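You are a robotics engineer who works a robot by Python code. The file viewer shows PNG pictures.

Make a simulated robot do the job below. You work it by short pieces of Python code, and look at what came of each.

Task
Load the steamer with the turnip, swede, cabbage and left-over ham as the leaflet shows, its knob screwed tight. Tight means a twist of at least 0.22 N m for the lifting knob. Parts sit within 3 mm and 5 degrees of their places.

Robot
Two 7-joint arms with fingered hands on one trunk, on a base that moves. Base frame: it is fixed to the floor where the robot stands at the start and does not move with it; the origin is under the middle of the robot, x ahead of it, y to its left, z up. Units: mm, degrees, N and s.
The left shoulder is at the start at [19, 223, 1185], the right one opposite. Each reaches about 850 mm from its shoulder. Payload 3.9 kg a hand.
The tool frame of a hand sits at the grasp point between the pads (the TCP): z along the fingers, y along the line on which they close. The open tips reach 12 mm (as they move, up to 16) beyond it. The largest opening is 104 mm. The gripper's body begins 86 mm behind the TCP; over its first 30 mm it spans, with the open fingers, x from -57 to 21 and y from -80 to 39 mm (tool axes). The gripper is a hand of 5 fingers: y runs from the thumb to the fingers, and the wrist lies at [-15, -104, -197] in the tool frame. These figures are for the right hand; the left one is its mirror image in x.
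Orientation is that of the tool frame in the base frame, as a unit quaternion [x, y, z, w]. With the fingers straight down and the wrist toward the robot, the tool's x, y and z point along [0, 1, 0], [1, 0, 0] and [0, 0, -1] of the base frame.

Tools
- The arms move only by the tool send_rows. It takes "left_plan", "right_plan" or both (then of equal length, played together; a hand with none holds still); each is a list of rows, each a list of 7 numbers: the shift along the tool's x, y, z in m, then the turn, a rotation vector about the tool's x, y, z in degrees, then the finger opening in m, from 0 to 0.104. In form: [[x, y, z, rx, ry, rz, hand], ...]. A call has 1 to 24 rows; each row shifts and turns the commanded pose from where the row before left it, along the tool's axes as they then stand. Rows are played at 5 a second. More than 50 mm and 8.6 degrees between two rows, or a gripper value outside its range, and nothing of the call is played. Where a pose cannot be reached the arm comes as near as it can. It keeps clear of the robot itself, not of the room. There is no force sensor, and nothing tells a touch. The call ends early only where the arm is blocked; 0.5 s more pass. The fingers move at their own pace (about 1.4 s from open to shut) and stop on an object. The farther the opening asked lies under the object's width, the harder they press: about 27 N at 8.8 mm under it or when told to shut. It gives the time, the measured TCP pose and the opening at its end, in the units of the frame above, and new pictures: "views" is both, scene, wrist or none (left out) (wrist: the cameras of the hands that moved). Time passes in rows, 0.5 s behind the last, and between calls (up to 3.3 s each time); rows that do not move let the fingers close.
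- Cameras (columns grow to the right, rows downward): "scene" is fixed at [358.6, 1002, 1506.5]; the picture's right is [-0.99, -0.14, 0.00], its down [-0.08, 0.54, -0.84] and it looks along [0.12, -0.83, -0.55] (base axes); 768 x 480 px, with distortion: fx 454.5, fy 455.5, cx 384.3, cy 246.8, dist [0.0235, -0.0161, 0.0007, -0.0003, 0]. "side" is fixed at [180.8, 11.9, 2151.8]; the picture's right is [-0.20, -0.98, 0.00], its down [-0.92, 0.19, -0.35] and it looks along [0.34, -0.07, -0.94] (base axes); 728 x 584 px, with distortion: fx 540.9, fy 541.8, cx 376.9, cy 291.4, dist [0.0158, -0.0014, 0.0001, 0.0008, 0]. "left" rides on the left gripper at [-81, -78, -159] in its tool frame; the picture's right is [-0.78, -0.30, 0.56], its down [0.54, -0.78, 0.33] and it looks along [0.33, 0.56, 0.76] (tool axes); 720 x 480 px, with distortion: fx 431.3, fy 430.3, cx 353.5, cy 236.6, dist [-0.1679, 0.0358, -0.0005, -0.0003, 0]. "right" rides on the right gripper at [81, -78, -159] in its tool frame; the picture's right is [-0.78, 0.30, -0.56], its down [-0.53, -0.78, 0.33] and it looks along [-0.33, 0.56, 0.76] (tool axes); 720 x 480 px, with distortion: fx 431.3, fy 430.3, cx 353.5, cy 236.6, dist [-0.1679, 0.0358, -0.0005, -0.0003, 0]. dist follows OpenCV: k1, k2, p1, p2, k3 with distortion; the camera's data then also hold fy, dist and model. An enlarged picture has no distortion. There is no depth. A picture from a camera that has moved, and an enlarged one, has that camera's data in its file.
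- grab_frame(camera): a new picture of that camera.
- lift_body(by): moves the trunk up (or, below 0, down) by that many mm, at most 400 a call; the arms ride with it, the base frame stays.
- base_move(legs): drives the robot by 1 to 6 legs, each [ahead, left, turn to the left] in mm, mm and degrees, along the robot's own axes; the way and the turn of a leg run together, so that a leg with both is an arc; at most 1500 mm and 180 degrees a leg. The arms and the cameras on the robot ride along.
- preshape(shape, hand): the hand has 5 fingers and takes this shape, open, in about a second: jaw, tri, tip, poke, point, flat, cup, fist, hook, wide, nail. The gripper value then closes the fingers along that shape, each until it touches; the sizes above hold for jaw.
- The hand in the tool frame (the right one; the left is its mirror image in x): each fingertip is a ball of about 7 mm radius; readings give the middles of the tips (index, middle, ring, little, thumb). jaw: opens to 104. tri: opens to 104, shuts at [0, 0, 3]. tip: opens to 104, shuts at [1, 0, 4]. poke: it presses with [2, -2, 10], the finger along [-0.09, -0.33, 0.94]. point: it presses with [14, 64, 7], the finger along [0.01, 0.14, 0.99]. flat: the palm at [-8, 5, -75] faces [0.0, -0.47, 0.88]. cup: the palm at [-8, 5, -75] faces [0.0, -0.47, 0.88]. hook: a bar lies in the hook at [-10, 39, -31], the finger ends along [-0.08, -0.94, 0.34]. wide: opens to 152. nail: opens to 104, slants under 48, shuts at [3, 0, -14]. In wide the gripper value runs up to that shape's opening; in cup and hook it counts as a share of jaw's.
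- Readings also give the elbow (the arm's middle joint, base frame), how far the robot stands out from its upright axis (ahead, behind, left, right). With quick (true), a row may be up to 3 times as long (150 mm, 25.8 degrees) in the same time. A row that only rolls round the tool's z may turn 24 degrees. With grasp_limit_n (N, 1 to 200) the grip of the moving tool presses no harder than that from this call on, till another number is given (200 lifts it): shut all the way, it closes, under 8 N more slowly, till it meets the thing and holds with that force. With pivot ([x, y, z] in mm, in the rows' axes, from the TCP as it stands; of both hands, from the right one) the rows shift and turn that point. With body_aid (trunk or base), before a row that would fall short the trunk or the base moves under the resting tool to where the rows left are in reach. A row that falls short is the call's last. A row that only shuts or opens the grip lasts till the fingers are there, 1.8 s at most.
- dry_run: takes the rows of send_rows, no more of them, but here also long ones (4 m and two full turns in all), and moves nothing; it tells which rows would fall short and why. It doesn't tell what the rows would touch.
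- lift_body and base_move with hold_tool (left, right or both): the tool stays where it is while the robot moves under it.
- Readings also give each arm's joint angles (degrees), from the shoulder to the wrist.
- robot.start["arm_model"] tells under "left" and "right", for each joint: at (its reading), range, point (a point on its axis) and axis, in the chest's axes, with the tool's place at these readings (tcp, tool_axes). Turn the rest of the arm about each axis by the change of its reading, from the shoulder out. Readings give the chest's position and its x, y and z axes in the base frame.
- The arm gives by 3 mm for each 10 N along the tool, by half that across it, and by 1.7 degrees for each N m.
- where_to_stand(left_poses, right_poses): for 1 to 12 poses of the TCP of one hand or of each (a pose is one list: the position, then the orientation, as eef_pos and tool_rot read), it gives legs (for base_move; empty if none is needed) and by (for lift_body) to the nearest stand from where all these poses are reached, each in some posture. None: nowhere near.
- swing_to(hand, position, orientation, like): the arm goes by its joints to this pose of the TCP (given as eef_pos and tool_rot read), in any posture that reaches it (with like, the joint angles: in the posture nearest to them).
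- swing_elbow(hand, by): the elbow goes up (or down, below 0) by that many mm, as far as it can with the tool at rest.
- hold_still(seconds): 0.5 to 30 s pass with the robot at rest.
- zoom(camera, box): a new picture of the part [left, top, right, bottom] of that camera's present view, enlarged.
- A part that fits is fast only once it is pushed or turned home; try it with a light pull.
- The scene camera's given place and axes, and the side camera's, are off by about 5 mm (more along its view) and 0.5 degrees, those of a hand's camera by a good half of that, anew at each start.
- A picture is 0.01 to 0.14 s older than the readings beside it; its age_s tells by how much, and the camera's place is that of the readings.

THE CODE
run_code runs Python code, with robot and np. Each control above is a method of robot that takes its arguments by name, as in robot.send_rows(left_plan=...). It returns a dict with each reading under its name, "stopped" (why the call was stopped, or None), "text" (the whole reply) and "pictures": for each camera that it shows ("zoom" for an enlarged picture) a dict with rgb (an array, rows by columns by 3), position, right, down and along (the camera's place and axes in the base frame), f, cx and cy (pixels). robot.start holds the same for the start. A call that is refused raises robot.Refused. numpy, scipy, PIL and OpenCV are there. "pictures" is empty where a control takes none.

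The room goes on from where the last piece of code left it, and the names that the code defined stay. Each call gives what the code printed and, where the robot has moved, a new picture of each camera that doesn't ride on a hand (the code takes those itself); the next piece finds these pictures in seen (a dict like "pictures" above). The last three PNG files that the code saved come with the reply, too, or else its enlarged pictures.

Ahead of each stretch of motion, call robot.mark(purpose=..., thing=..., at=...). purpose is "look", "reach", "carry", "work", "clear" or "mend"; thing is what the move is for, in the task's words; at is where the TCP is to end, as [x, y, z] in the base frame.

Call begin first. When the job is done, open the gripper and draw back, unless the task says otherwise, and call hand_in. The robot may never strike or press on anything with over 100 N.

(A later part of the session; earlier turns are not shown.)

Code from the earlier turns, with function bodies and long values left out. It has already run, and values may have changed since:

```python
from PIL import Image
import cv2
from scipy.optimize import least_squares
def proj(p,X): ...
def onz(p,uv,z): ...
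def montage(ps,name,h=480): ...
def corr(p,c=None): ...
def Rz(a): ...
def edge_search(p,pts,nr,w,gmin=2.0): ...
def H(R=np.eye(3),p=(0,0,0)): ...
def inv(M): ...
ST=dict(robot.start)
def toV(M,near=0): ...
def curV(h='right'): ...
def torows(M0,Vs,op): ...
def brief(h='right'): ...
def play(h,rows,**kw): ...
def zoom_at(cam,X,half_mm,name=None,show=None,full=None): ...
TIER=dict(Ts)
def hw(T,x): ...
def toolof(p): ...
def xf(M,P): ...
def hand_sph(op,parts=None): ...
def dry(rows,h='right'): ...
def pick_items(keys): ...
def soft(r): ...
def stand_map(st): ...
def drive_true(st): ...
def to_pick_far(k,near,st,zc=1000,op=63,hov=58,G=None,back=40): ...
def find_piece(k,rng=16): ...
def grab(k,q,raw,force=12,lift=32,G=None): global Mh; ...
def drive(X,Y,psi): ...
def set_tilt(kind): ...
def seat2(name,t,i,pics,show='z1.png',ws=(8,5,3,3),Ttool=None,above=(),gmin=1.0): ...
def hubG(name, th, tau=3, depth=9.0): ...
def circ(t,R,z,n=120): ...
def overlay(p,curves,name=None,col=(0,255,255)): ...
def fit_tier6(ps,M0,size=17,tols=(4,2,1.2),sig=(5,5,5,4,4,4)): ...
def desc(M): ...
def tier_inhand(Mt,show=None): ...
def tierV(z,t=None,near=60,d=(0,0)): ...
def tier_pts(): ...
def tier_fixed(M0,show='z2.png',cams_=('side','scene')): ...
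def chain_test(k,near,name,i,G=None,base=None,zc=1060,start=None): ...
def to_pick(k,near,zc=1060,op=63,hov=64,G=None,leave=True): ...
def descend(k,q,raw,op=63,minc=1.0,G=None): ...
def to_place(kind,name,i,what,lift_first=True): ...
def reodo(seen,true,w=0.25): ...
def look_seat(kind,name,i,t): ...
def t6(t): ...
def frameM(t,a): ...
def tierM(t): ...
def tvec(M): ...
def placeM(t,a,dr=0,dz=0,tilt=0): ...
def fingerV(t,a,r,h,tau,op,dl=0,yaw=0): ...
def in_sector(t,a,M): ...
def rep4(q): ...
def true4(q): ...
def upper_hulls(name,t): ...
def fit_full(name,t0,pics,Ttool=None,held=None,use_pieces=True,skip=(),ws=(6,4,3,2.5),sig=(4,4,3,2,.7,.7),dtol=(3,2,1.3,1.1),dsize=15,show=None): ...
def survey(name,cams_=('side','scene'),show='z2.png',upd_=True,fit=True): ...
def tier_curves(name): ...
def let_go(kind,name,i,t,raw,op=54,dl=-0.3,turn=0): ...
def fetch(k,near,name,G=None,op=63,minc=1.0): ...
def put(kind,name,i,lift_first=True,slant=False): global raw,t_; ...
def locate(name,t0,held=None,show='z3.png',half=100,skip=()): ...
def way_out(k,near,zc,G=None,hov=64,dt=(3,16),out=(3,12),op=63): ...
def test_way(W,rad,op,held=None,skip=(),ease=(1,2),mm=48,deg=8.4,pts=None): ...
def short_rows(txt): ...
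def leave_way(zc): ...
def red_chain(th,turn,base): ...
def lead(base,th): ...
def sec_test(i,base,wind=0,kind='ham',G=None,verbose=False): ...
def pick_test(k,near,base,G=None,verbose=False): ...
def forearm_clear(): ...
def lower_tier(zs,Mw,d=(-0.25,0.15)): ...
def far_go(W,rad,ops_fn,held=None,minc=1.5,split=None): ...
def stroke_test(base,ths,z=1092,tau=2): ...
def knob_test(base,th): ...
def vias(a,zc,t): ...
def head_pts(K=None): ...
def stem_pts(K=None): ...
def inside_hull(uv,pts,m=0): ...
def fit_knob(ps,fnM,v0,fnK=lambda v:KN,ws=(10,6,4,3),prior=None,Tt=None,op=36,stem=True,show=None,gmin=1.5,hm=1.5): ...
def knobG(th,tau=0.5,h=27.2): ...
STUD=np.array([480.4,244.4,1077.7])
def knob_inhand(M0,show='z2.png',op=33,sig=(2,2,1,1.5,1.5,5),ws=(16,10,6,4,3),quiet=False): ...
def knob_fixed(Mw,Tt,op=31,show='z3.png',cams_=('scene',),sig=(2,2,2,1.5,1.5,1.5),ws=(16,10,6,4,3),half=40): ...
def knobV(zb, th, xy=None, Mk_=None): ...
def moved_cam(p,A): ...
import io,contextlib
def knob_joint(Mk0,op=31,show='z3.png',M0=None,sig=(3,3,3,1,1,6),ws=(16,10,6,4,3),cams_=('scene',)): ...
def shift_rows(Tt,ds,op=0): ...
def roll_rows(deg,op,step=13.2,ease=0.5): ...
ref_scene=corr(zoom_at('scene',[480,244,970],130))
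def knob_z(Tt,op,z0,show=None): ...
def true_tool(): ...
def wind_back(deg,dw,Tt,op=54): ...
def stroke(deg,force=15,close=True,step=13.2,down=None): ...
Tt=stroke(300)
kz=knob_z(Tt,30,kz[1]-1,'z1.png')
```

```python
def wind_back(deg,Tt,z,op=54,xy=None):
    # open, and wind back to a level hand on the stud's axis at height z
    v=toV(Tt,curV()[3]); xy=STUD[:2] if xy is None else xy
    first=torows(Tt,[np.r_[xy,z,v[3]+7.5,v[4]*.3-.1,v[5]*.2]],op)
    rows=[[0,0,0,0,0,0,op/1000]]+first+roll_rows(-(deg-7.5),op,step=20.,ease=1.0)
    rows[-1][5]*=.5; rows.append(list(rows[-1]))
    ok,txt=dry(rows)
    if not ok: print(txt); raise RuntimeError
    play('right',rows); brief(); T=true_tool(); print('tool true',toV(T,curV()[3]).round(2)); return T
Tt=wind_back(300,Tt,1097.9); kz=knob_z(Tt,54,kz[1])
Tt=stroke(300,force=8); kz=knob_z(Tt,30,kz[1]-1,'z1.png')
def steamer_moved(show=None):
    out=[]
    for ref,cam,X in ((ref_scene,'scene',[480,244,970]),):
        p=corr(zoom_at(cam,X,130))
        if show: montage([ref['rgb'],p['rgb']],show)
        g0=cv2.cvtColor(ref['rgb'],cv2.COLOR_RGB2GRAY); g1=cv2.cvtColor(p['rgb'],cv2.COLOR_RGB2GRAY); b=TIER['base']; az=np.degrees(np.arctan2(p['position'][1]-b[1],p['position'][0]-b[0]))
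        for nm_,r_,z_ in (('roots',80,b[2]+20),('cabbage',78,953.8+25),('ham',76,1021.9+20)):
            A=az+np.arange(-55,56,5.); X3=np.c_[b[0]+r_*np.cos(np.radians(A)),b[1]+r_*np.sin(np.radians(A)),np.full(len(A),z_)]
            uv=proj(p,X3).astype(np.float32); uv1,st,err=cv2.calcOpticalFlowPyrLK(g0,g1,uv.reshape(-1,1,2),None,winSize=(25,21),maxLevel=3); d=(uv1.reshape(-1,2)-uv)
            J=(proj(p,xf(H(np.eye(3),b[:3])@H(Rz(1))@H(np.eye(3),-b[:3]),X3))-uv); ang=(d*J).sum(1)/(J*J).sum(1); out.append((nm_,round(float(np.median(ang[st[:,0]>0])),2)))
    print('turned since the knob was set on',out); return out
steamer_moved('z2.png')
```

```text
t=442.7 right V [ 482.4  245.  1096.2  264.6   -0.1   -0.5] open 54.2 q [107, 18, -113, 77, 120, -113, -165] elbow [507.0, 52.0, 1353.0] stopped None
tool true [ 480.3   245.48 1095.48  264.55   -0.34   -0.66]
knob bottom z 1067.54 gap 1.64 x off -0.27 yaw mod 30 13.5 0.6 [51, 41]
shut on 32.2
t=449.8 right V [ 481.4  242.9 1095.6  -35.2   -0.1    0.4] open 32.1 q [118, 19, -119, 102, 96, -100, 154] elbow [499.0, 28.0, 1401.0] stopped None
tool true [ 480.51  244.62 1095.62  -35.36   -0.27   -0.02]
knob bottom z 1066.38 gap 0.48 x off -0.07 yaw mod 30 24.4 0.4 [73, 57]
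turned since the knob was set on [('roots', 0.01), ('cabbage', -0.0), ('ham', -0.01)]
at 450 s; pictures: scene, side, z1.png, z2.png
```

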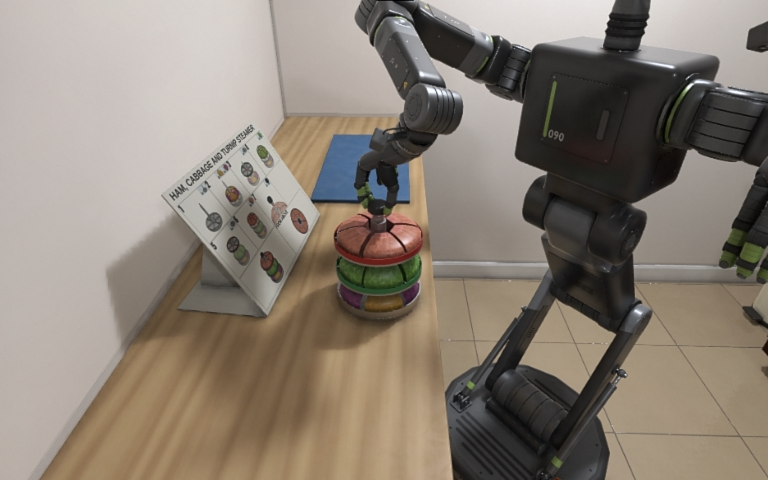

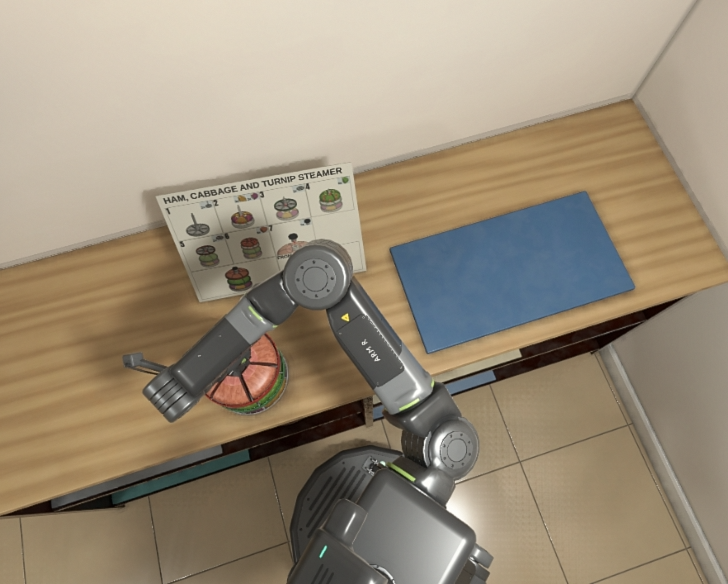

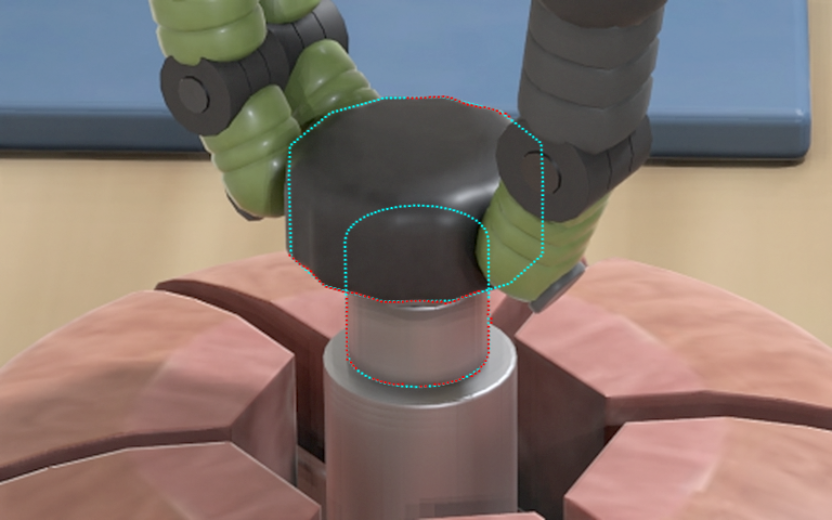

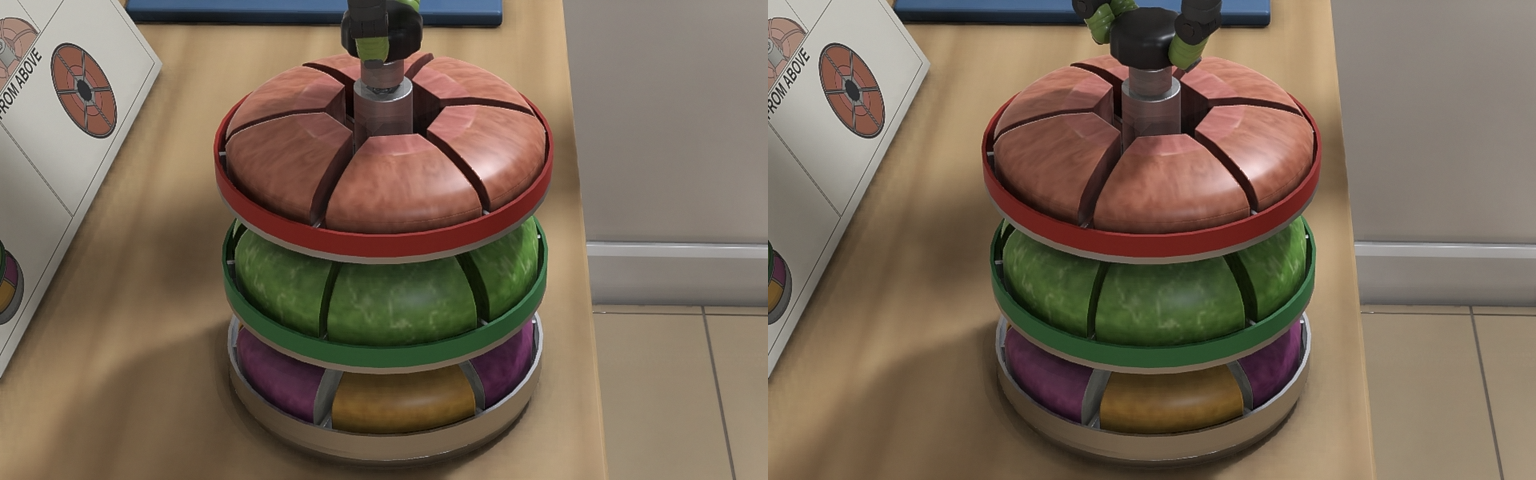

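```python
def knob_angle(zb,show=None):
    # phase of the 12 lobes from the hand camera, in the room and against the hand
    with contextlib.redirect_stdout(io.StringIO()): t_,raw=locate('red',rep4(TIER['red']),None,None)
    A=tierM(t6(TIER['red']))@inv(tierM(t_)); Tt=A@toolof(raw); th=toV(Tt,curV()[3])[3]
    rk=zoom_at('right',hw(inv(A),[STUD[0],STUD[1],zb+27]),28); p=moved_cam(corr(rk),A)
    d=p['position'][:2]-STUD[:2]; az=np.degrees(np.arctan2(d[1],d[0])); rows=[]; im=p['rgb'].copy()
    Sx,_=hand_sph(31); C=xf(Tt,Sx[:,:3]); uv=proj(p,C); dd=(C-p['position'])@p['along']; g=dd>20; rr=(Sx[:,3]+1.5)*p['f']/np.maximum(dd,20)
    for side,z,R0,span in ((0,zb+19.7,19.4,62),(180,zb+33.6,19.2,62)):
        a=az+side+np.arange(-span,span+.1,1.); X=np.c_[STUD[0]+R0*np.cos(np.radians(a)),STUD[1]+R0*np.sin(np.radians(a)),np.full(len(a),z)]
        pts=proj(p,X); o=proj(p,X+np.c_[np.cos(np.radians(a)),np.sin(np.radians(a)),0*a])-pts; nr=o/np.linalg.norm(o,axis=1)[:,None]
        e,ok=edge_search(p,pts,nr,14,1.2); ok&=~((np.linalg.norm(pts[:,None]-uv[None,g],axis=2)<rr[None,g]).any(1))
        if ok.sum()<10: continue
        Y=onz(p,e[ok],z)[:,:2]-STUD[:2]; rows+=[(side,np.arctan2(y[1],y[0]),np.linalg.norm(y)) for y in Y]
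        for x in e[ok]: cv2.circle(im,(int(x[0]*16),int(x[1]*16)),12,(0,255,255),-1,cv2.LINE_AA,4)
    R_=np.array(rows); s=R_[:,0]==0; a=R_[:,1]; ca=a-np.radians(az)
    M=np.c_[np.cos(12*a),np.sin(12*a),s,~s,s*np.sin(ca),~s*np.sin(ca),s*np.cos(ca),~s*np.cos(ca)].astype(float)
    f=least_squares(lambda x:M@x-R_[:,2],np.linalg.lstsq(M,R_[:,2],rcond=None)[0],loss='cauchy',f_scale=.12); ph=np.degrees(np.arctan2(f.x[1],f.x[0]))/12
    if show: Image.fromarray((255*(im/255.)**.7).astype(np.uint8)).save(show)
    print(f'hand {th:.2f} knob mod 30 {ph%30:.2f} against the hand {(ph-th)%30:.2f} amp {np.hypot(*f.x[:2]):.2f} res {np.median(np.abs(f.fun)):.2f} n {len(a)}'); return Tt,th,ph
knob_angle(kz[1],'z1.png')
Tt=wind_back(275,Tt,1096.9); knob_angle(kz[1],'z2.png')
play('right',[[0,0,0,0,0,0,0.]],grasp_limit_n=15); print('shut on',ST['right_opening'])
Tt,th0,ph0=knob_angle(kz[1],'z3.png')
```

```text
hand -35.37 knob mod 30 23.40 against the hand 28.76 amp 0.48 res 0.07 n 155
t=454.9 right V [ 481.5  245.2 1096.4  239.9    0.1   -0.4] open 53.5 q [102, 21, -106, 72, 126, -113, -144] elbow [525.0, 39.0, 1329.0] stopped None
tool true [ 479.86  246.8  1095.89  239.75   -0.17   -0.55]
hand 239.76 knob mod 30 22.90 against the hand 23.15 amp 0.47 res 0.06 n 153
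shut on 31.7
hand 239.59 knob mod 30 22.76 against the hand 23.17 amp 0.47 res 0.05 n 156
at 457 s; pictures: scene, side, z1.png, z2.png, z3.png
```

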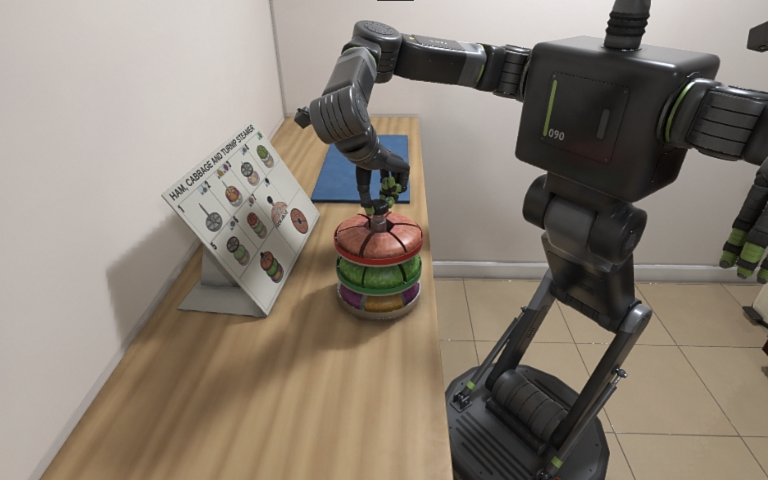

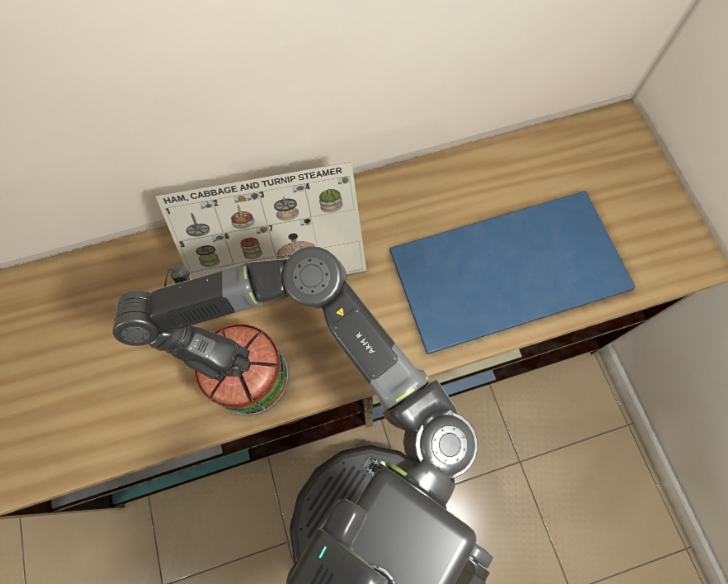

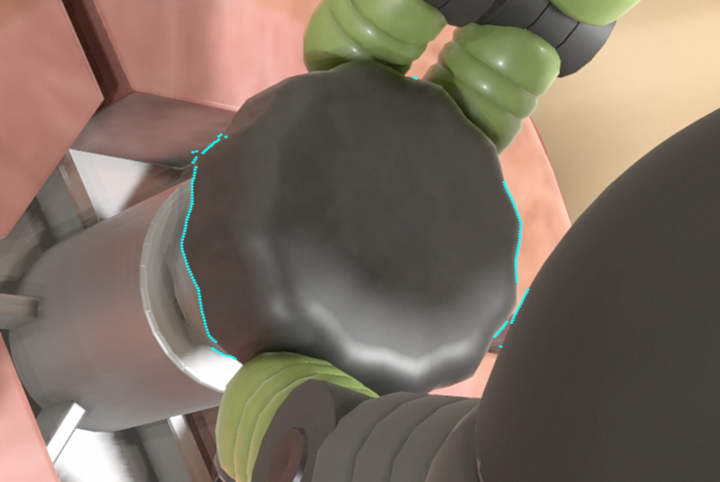

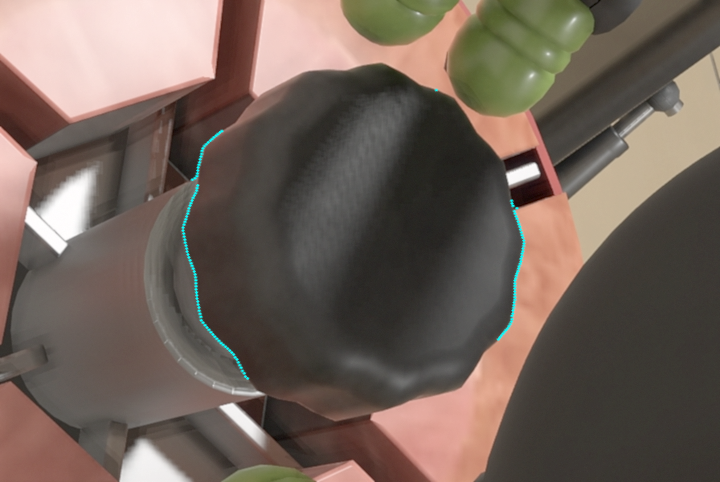

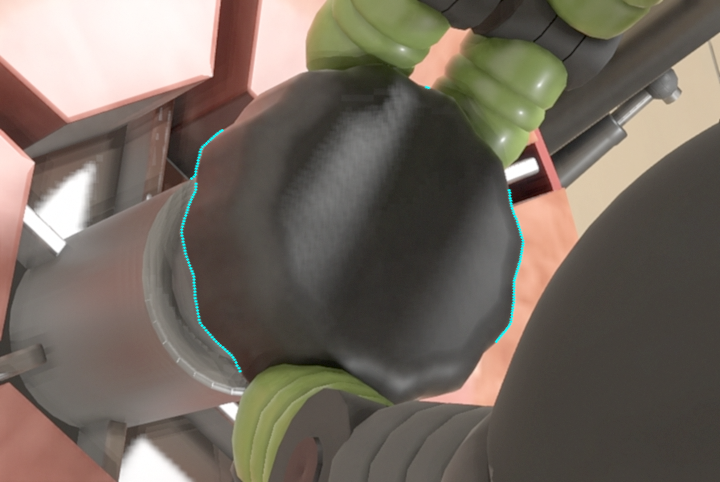

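```python
print(toV(Tt,240).round(2)); LOG=[]
def turn_step(deg,shift=(0,0,0),force=None,show=None,step=8.4):
    global Tt
    n=int(np.ceil(deg/step)); v=toV(Tt,curV()[3]); rows=torows(Tt,[v+np.r_[np.array(shift)*min(1,(j+1)/min(n,2)),0,0,0]+[0,0,-deg/360*1.25*(j+1)/n,-deg*(j+1)/n,0,0] for j in range(n)],0)
    ok,txt=dry(rows)
    if not ok: print(txt); raise RuntimeError
    play('right',rows,**({} if force is None else {'grasp_limit_n':force}))
    Tt,th,ph=knob_angle(kz[1],show); mv=dict(steamer_moved()); lag=((ph-th)-(ph0-th0)+15)%30-15
    LOG.append((deg,round(th,2),round(lag,2),mv,ST['right_opening'])); print('   lag',round(lag,2),'tool',toV(Tt,th).round(1),'open',ST['right_opening'],'read th',curV()[3].round(2)); return lag,mv
lag,mv=turn_step(58,shift=(0.4,-1.8,0.3))
for j in range(7):
    if abs(lag)>1.5 or max(abs(x) for x in mv.values())>0.4: break
    lag,mv=turn_step(25)
kz=knob_z(Tt,30,kz[1]-.4,'z1.png'); steamer_moved('z2.png')
```

```text
[ 479.72  245.26 1095.8   239.59   -0.23   -0.59]
hand 181.49 knob mod 30 25.29 against the hand 23.80 amp 0.47 res 0.07 n 158
turned since the knob was set on [('roots', -0.01), ('cabbage', -0.01), ('ham', -0.02)]
   lag 0.63 tool [ 480.3  245.2 1095.7  181.5    0.1   -0.6] open 31.0 read th 181.46
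hand 156.59 knob mod 30 1.29 against the hand 24.70 amp 0.46 res 0.07 n 158
turned since the knob was set on [('roots', -0.01), ('cabbage', -0.01), ('ham', -0.01)]
   lag 1.54 tool [ 480.9  245.4 1095.8  156.6   -0.1   -1. ] open 31.0 read th 156.74
knob bottom z 1066.13 gap 0.23 x off -0.05 yaw mod 30 2.0 0.5 [64, 42]
turned since the knob was set on [('roots', -0.0), ('cabbage', -0.01), ('ham', -0.02)]
at 460 s; pictures: scene, side, z1.png, z2.png
```

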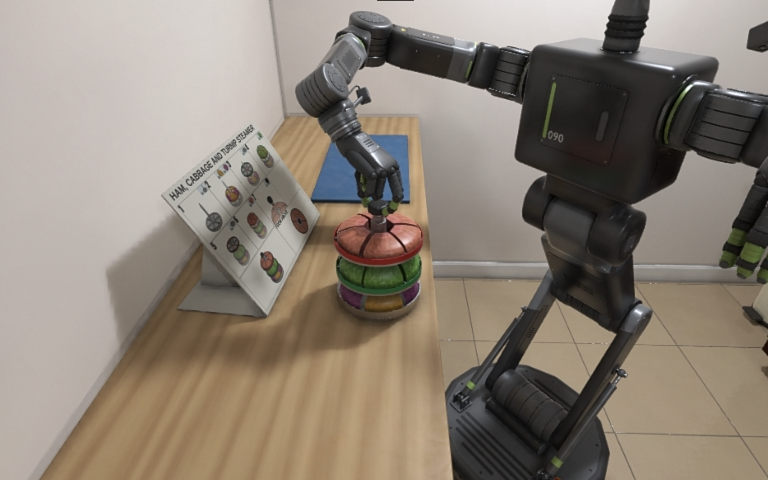

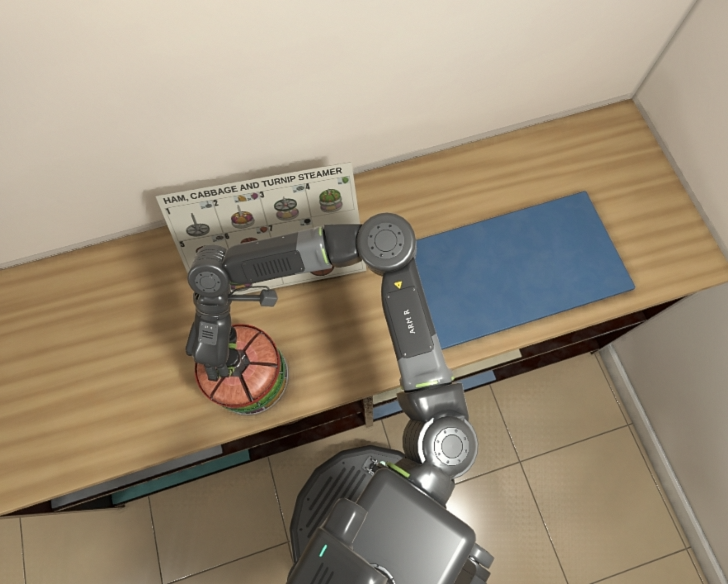

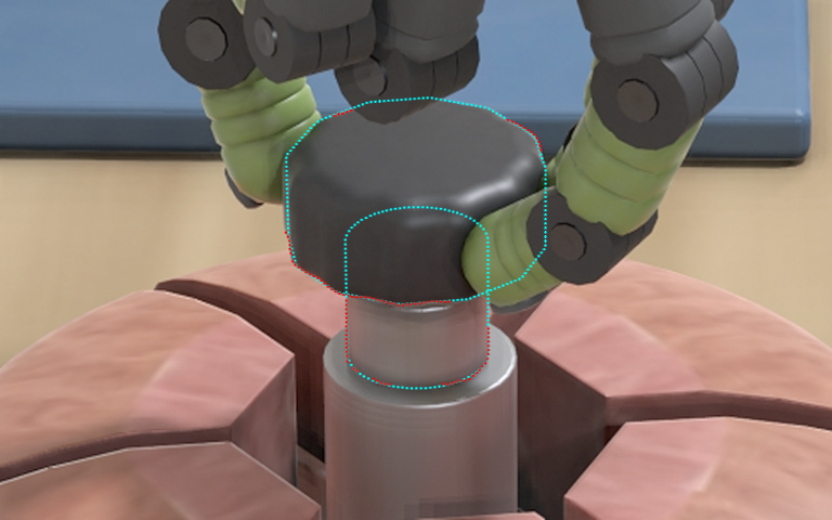

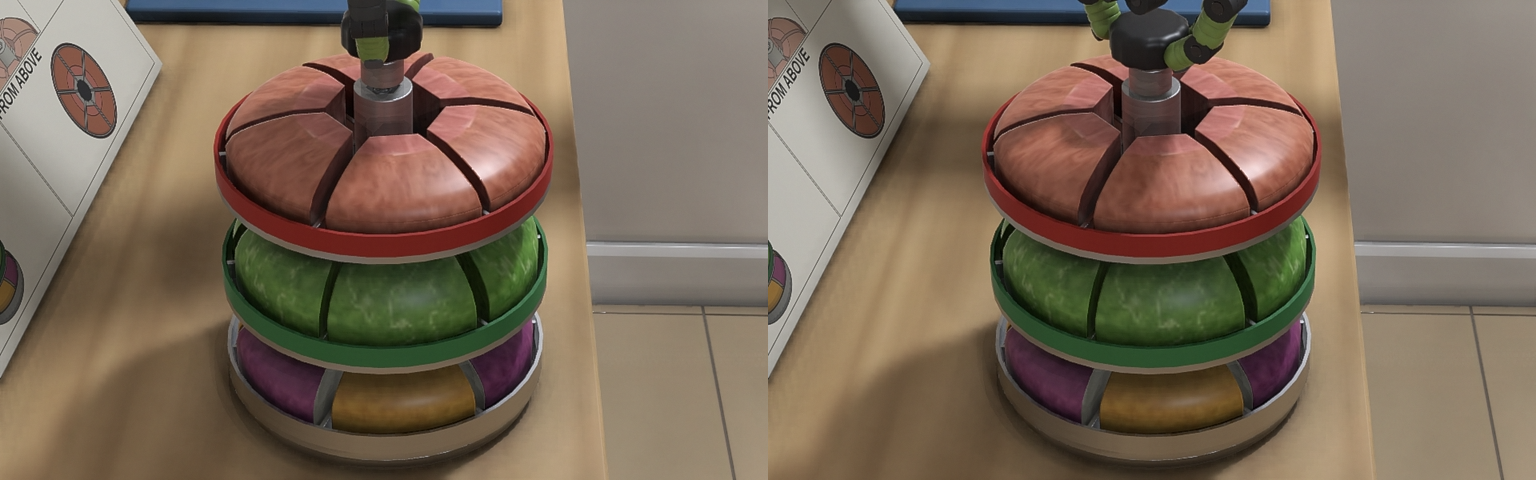

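```python
for j in range(5):
    l0=lag; lag,mv=turn_step(20,shift=(-0.3,-0.6,0) if j==0 else (0,0,0),show='z3.png')
    if abs(lag-l0)>2 or max(abs(x) for x in mv.values())>0.4: break
kz=knob_z(Tt,30,kz[1]-.1,'z1.png'); steamer_moved('z2.png'); print(ST['right_fingertips'])
```

```text
hand 136.87 knob mod 30 11.03 against the hand 24.16 amp 0.44 res 0.07 n 156
turned since the knob was set on [('roots', -0.01), ('cabbage', -0.01), ('ham', -0.01)]
   lag 1.0 tool [ 481.2  245.1 1095.8  136.9   -0.    -0.6] open 31.8 read th 136.92
hand 116.79 knob mod 30 19.69 against the hand 22.90 amp 0.46 res 0.05 n 158
turned since the knob was set on [('roots', -0.0), ('cabbage', -0.01), ('ham', -0.02)]
   lag -0.26 tool [ 481.4  245.  1095.7  116.8   -0.1   -0.9] open 31.9 read th 116.71
hand 96.80 knob mod 30 29.61 against the hand 22.81 amp 0.44 res 0.06 n 158
turned since the knob was set on [('roots', -0.0), ('cabbage', -0.0), ('ham', -0.01)]
   lag -0.36 tool [ 481.6  244.5 1095.9   96.8   -0.1   -0.8] open 31.9 read th 96.88
hand 76.74 knob mod 30 11.31 against the hand 24.57 amp 0.44 res 0.05 n 157
turned since the knob was set on [('roots', -0.0), ('cabbage', -0.0), ('ham', 0.0)]
   lag 1.4 tool [ 481.7  244.3 1096.2   76.7   -0.1   -1.1] open 31.1 read th 76.79
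hand 56.61 knob mod 30 20.29 against the hand 23.68 amp 0.45 res 0.06 n 158
turned since the knob was set on [('roots', -0.0), ('cabbage', -0.0), ('ham', -0.0)]
   lag 0.51 tool [ 481.7  243.9 1096.1   56.6   -0.1   -1.1] open 31.4 read th 56.54
knob bottom z 1065.82 gap -0.08 x off -0.13 yaw mod 30 15.9 0.59 [71, 44]
turned since the knob was set on [('roots', 0.0), ('cabbage', -0.01), ('ham', -0.0)]
[[8.3, 23.1, 4.6], [-7.8, 22.1, 3.3], [-26.2, -5.3, -66.2], [-37.3, -4.9, -69.8], [0.1, -24.1, 3.7]]
at 465 s; pictures: scene, side, z3.png, z1.png, z2.png
```

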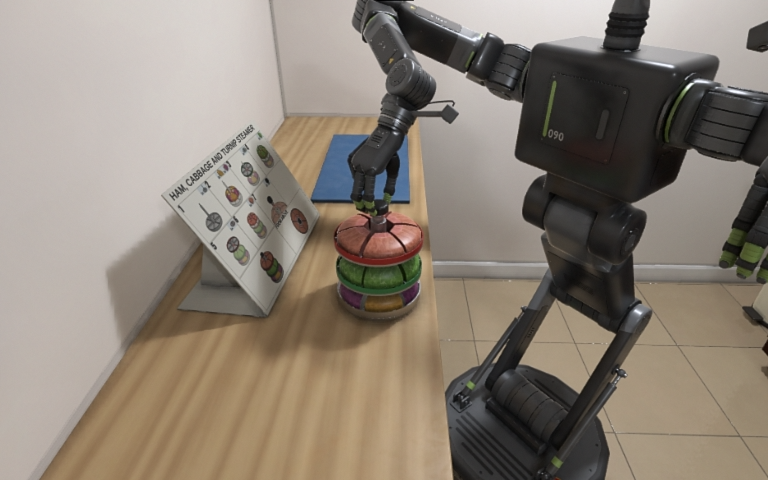

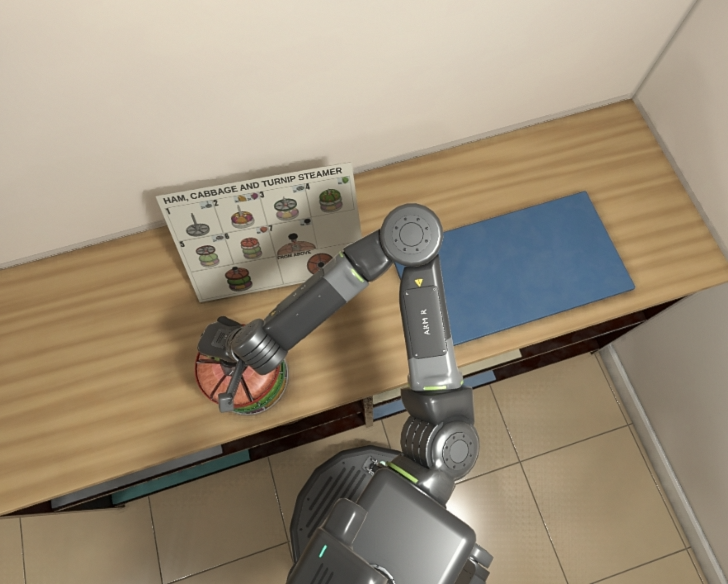

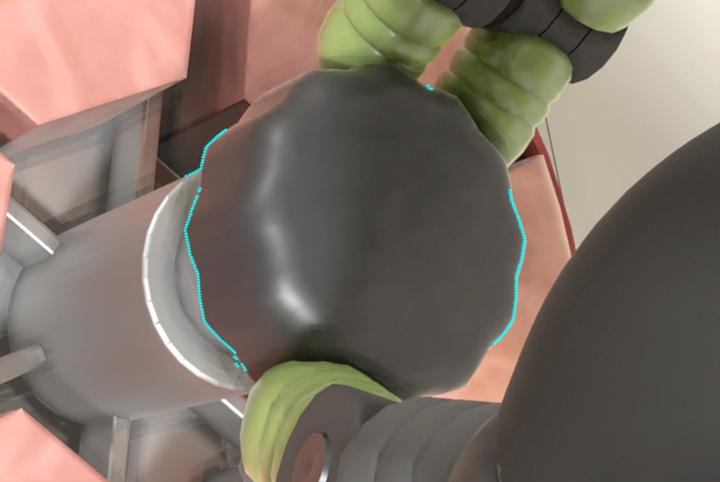

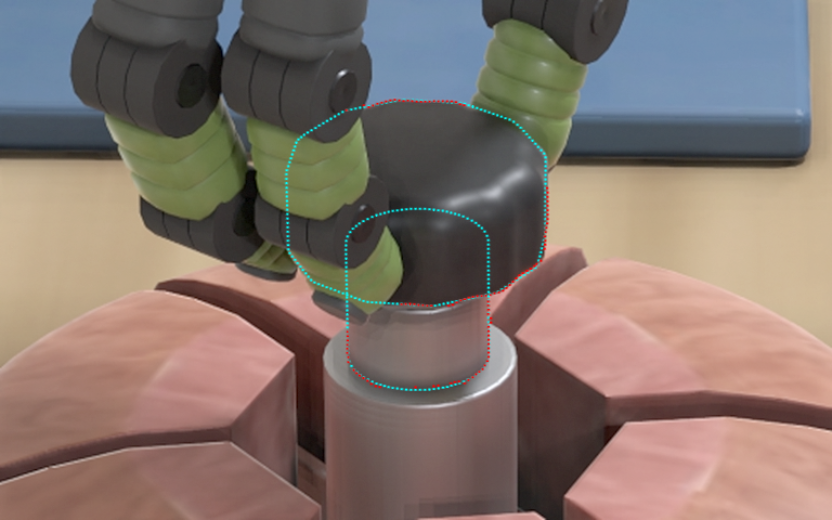

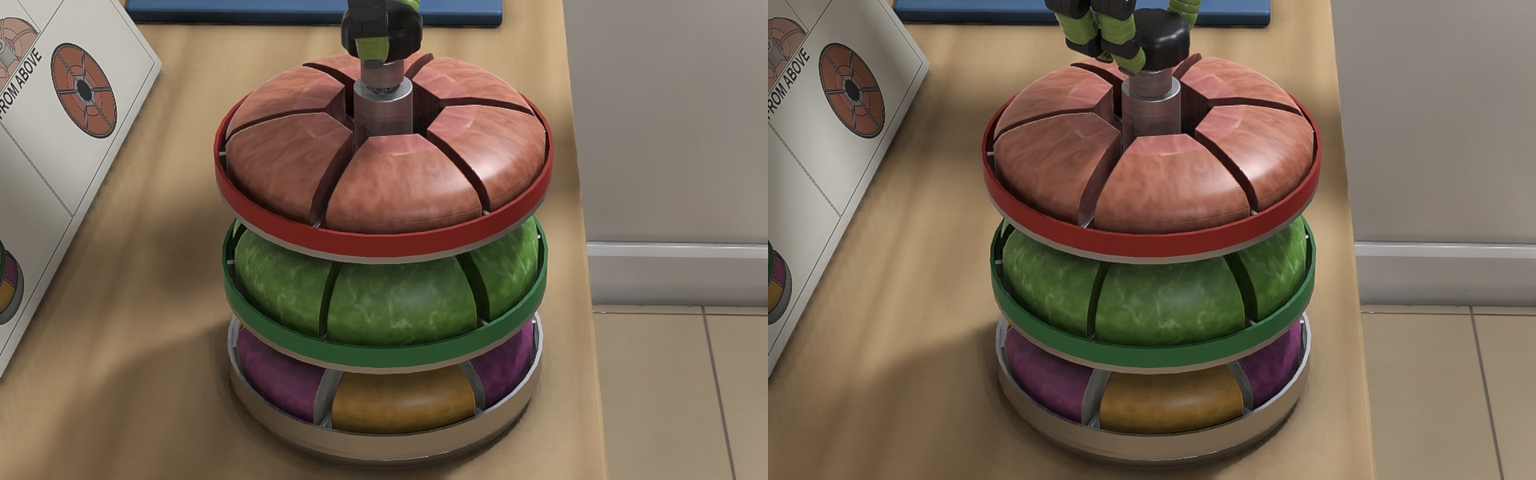

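```python
for j in range(5):
    l0=lag; lag,mv=turn_step(20,shift=(-0.9,0.2,0) if j==0 else (0,0,0),show='z3.png')
    if abs(lag-l0)>2.5 or max(abs(x) for x in mv.values())>0.4: break
kz=knob_z(Tt,30,kz[1]-.1,'z1.png'); steamer_moved('z2.png'); print(ST['right_fingertips'])
```

```text
hand 36.80 knob mod 30 0.73 against the hand 23.93 amp 0.46 res 0.05 n 158
turned since the knob was set on [('roots', 0.01), ('cabbage', 0.0), ('ham', -0.0)]
   lag 0.76 tool [ 480.9  243.5 1096.    36.8   -0.5   -1.2] open 30.5 read th 36.77
hand 16.97 knob mod 30 10.51 against the hand 23.55 amp 0.44 res 0.06 n 157
turned since the knob was set on [('roots', -0.0), ('cabbage', 0.0), ('ham', 0.0)]
   lag 0.38 tool [ 480.2  243.3 1096.    17.    -0.5   -1.5] open 30.3 read th 16.84
hand -2.99 knob mod 30 19.92 against the hand 22.91 amp 0.46 res 0.05 n 159
turned since the knob was set on [('roots', 0.0), ('cabbage', 0.0), ('ham', 0.01)]
   lag -0.26 tool [ 480.   243.4 1096.    -3.    -0.5   -1.8] open 30.0 read th -3.32
hand -23.01 knob mod 30 29.64 against the hand 22.66 amp 0.44 res 0.05 n 159
turned since the knob was set on [('roots', 0.01), ('cabbage', -0.08), ('ham', -0.27)]
   lag -0.51 tool [ 479.6  243.4 1096.   -23.    -0.1   -2.1] open 30.0 read th -23.26
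hand -42.90 knob mod 30 10.25 against the hand 23.14 amp 0.42 res 0.05 n 158
turned since the knob was set on [('roots', 0.01), ('cabbage', -0.21), ('ham', -0.68)]
   lag -0.02 tool [ 479.7  243.6 1095.8  -42.9   -0.2   -2.1] open 31.4 read th -43.48
knob bottom z 1065.37 gap -0.53 x off -0.06 yaw mod 30 9.9 0.32 [59, 56]
turned since the knob was set on [('roots', 0.0), ('cabbage', -0.21), ('ham', -0.67)]
[[9.1, 22.1, 4.1], [-9.6, 21.7, 4.7], [-26.2, -5.3, -66.2], [-37.3, -4.9, -69.8], [0.1, -22.3, 1.8]]
at 470 s; pictures: scene, side, z3.png, z1.png, z2.png
```

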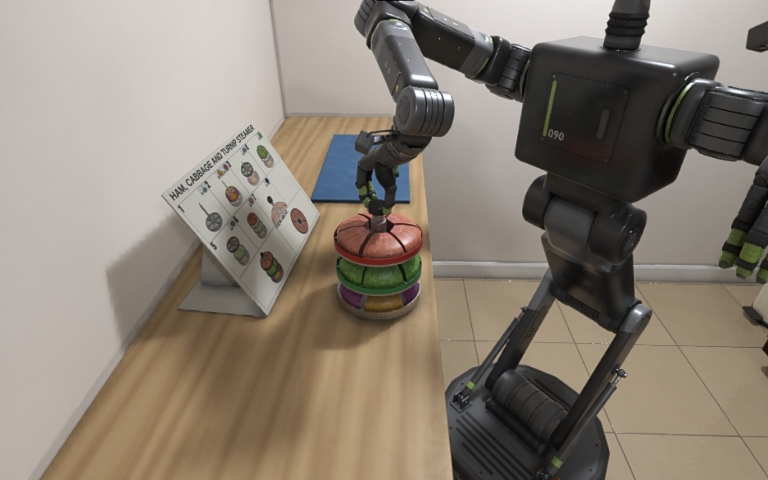

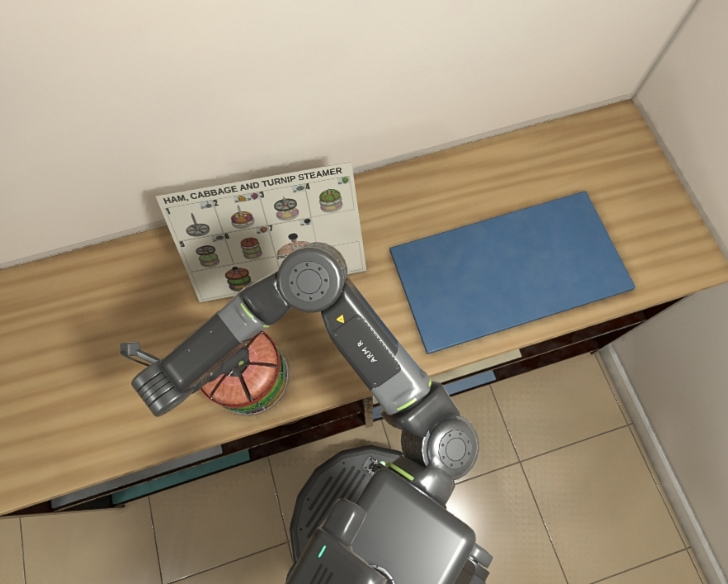

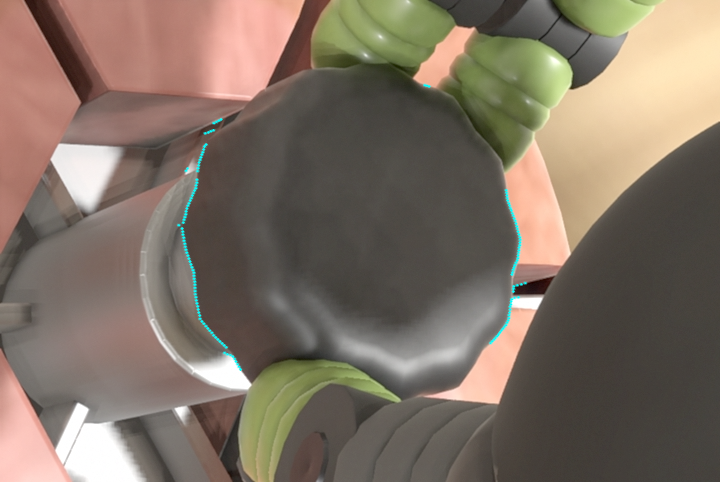

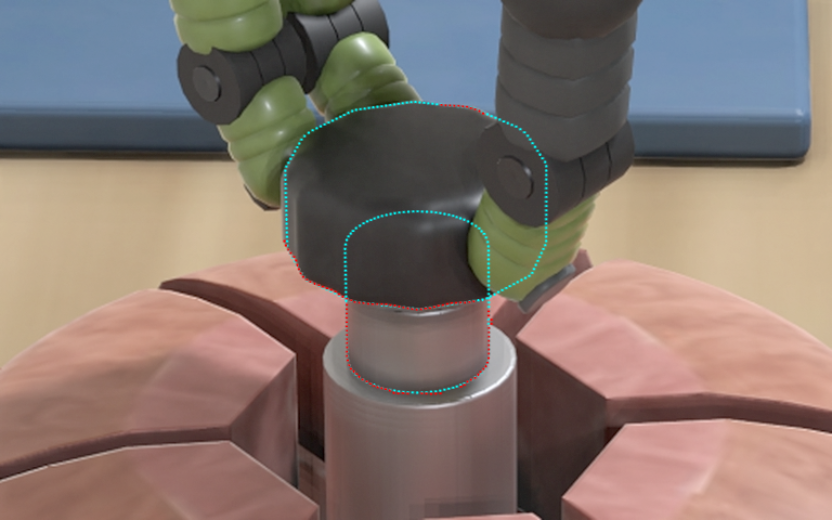

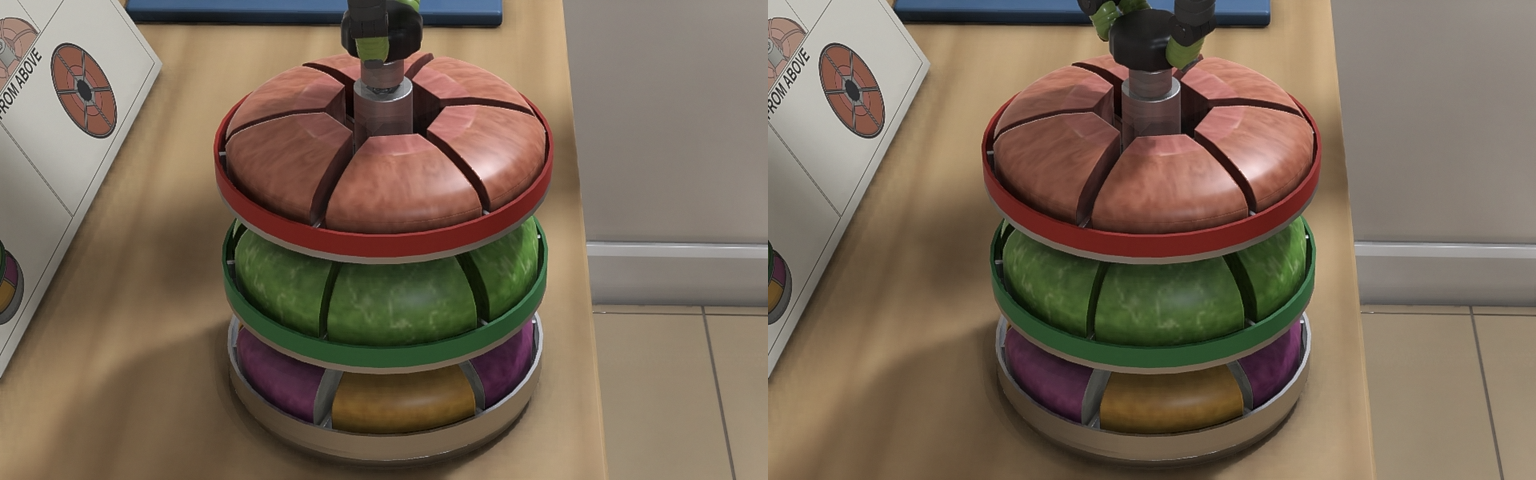

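```python
def sync_red():
    with contextlib.redirect_stdout(io.StringIO()): mv=dict(steamer_moved())
    TIER['red'][3]=RED0+mv['ham']; return mv
RED0=TIER['red'][3]; sync_red()
play('right',[[0,0,0,0,0,0,.054]]); Tt=true_tool(); print('free',toV(Tt,-43).round(2))
v=toV(Tt,-43); deg=190
first=torows(Tt,[np.r_[STUD[:2],1096.2,v[3]+7.5,0,0]],54); rows=first+roll_rows(-(deg-7.5),54,step=20.,ease=1.0); rows[-1][5]*=.5; rows.append(list(rows[-1]))
assert dry(rows)[0]; play('right',rows); brief()
Tt,thf,phf=knob_angle(kz[1]); print(toV(Tt,thf).round(2))
```

```text
free [ 479.51  243.12 1095.9   -43.52   -0.14   -2.07]
t=474.8 right V [ 481.   244.7 1096.8  146.7   -0.6   -0.3] open 53.2 q [98, 48, -96, 94, 128, -70, -63] elbow [559.0, -104.0, 1295.0] stopped None
hand 146.55 knob mod 30 9.79 against the hand 13.24 amp 0.47 res 0.06 n 157
[ 480.61  246.22 1096.28  146.55   -0.72   -0.18]
at 475 s; pictures: scene, side, 2045_zoom.png, 2049_zoom.png, 2051_zoom.png
```

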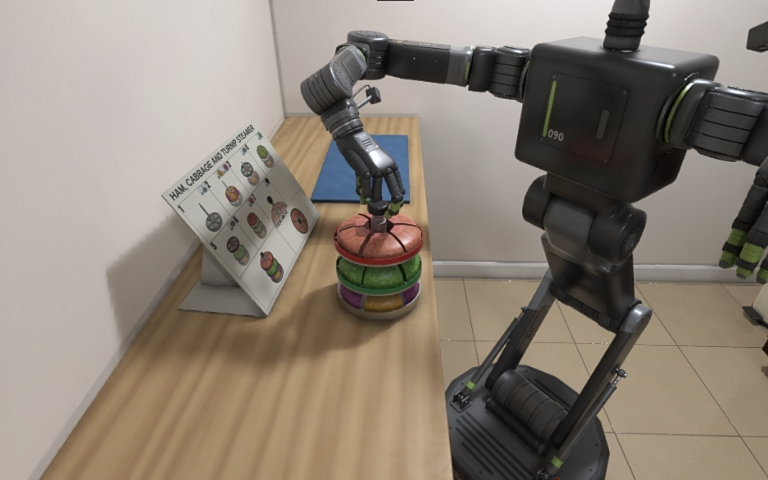

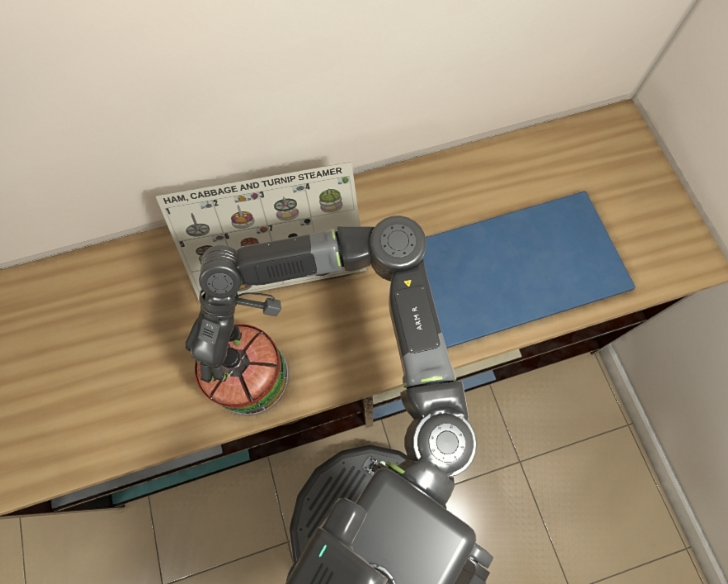

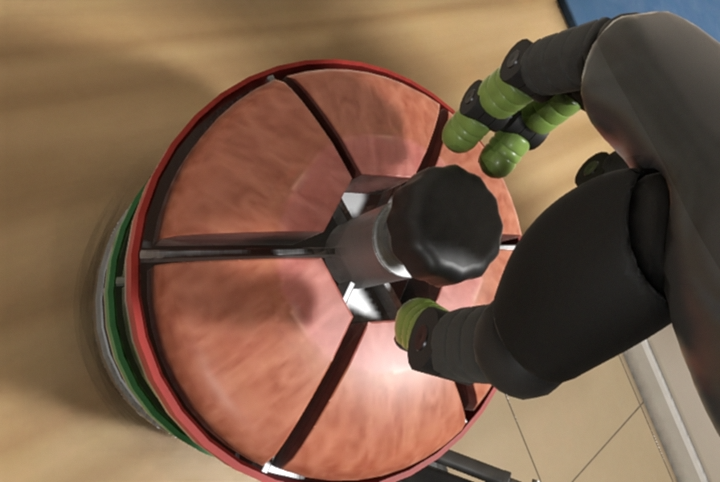

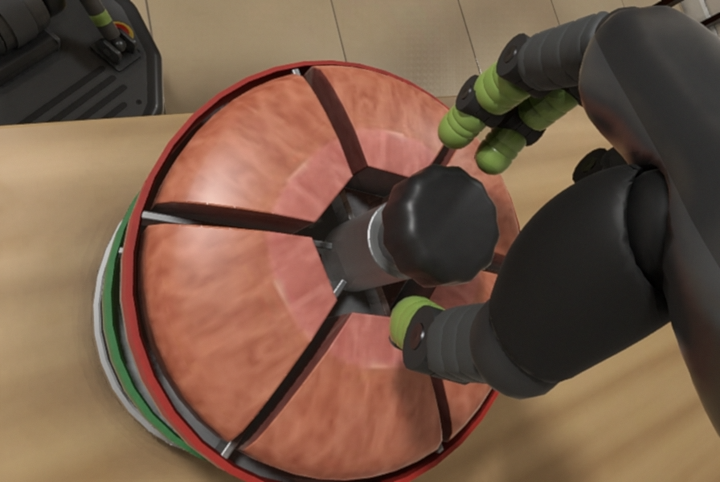

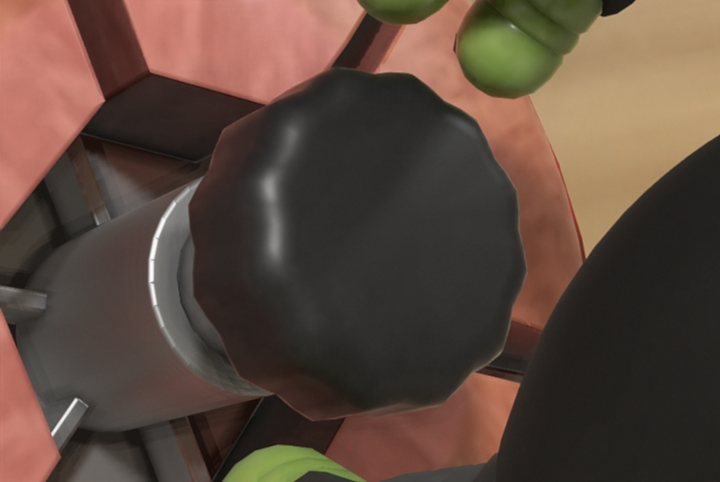

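```python
rows=torows(Tt,[np.r_[STUD[:2]+[0,0.2],1096.2,thf,-0.1,0]],44)+[[0,0,0,0,0,0,0.]]
play('right',rows,grasp_limit_n=15); print('shut on',ST['right_opening'])
Tt,th0,ph0=knob_angle(kz[1]); print(toV(Tt,th0).round(2)); CMD=th0; KNOBTURN=0; lag=0; LOG=[]
def tighten(deg,n=2,force=None,show='z3.png'):
    global Tt,CMD,lag
    rows=[[0,0,deg/360*1.25/1000/n,0,0,deg/n,0.]]*n; assert dry(rows)[0]
    play('right',rows,**({} if force is None else {'grasp_limit_n':force})); CMD-=deg
    mv=sync_red(); Tt,th,ph=knob_angle(kz[1],show); l=((ph-th)-(ph0-th0)-lag+10)%30-10; lag+=l
    LOG.append((deg,round(l,2),round(th-CMD,2),mv)); print(f'  asked {deg}: knob slipped {l:.2f} (in all {lag:.2f}), wrist gives {th-CMD:.2f} (reading {curV()[3]-CMD:.2f})',mv,'tool',toV(Tt,th).round(1),'tips',np.array(ST['right_fingertips'])[[0,1,4]].tolist(),ST['right_opening']); return l,mv
l,mv=tighten(25)
```

```text
shut on 30.6
hand 146.57 knob mod 30 9.86 against the hand 13.29 amp 0.48 res 0.07 n 157
[ 480.46  244.38 1095.9   146.57   -0.02   -0.15]
hand 121.60 knob mod 30 18.81 against the hand 17.20 amp 0.47 res 0.05 n 158
  asked 25: knob slipped 3.91 (in all 3.91), wrist gives 0.03 (reading 0.11) {'roots': 0.01, 'cabbage': -0.46, 'ham': -1.28} tool [ 480.   244.1 1096.2  121.6   -0.1   -0.3] tips [[8.6, 22.3, 3.6], [-9.4, 23.1, 4.3], [-1.4, -22.5, 2.7]] 30.7
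at 478 s; pictures: scene, side, z3.png
```

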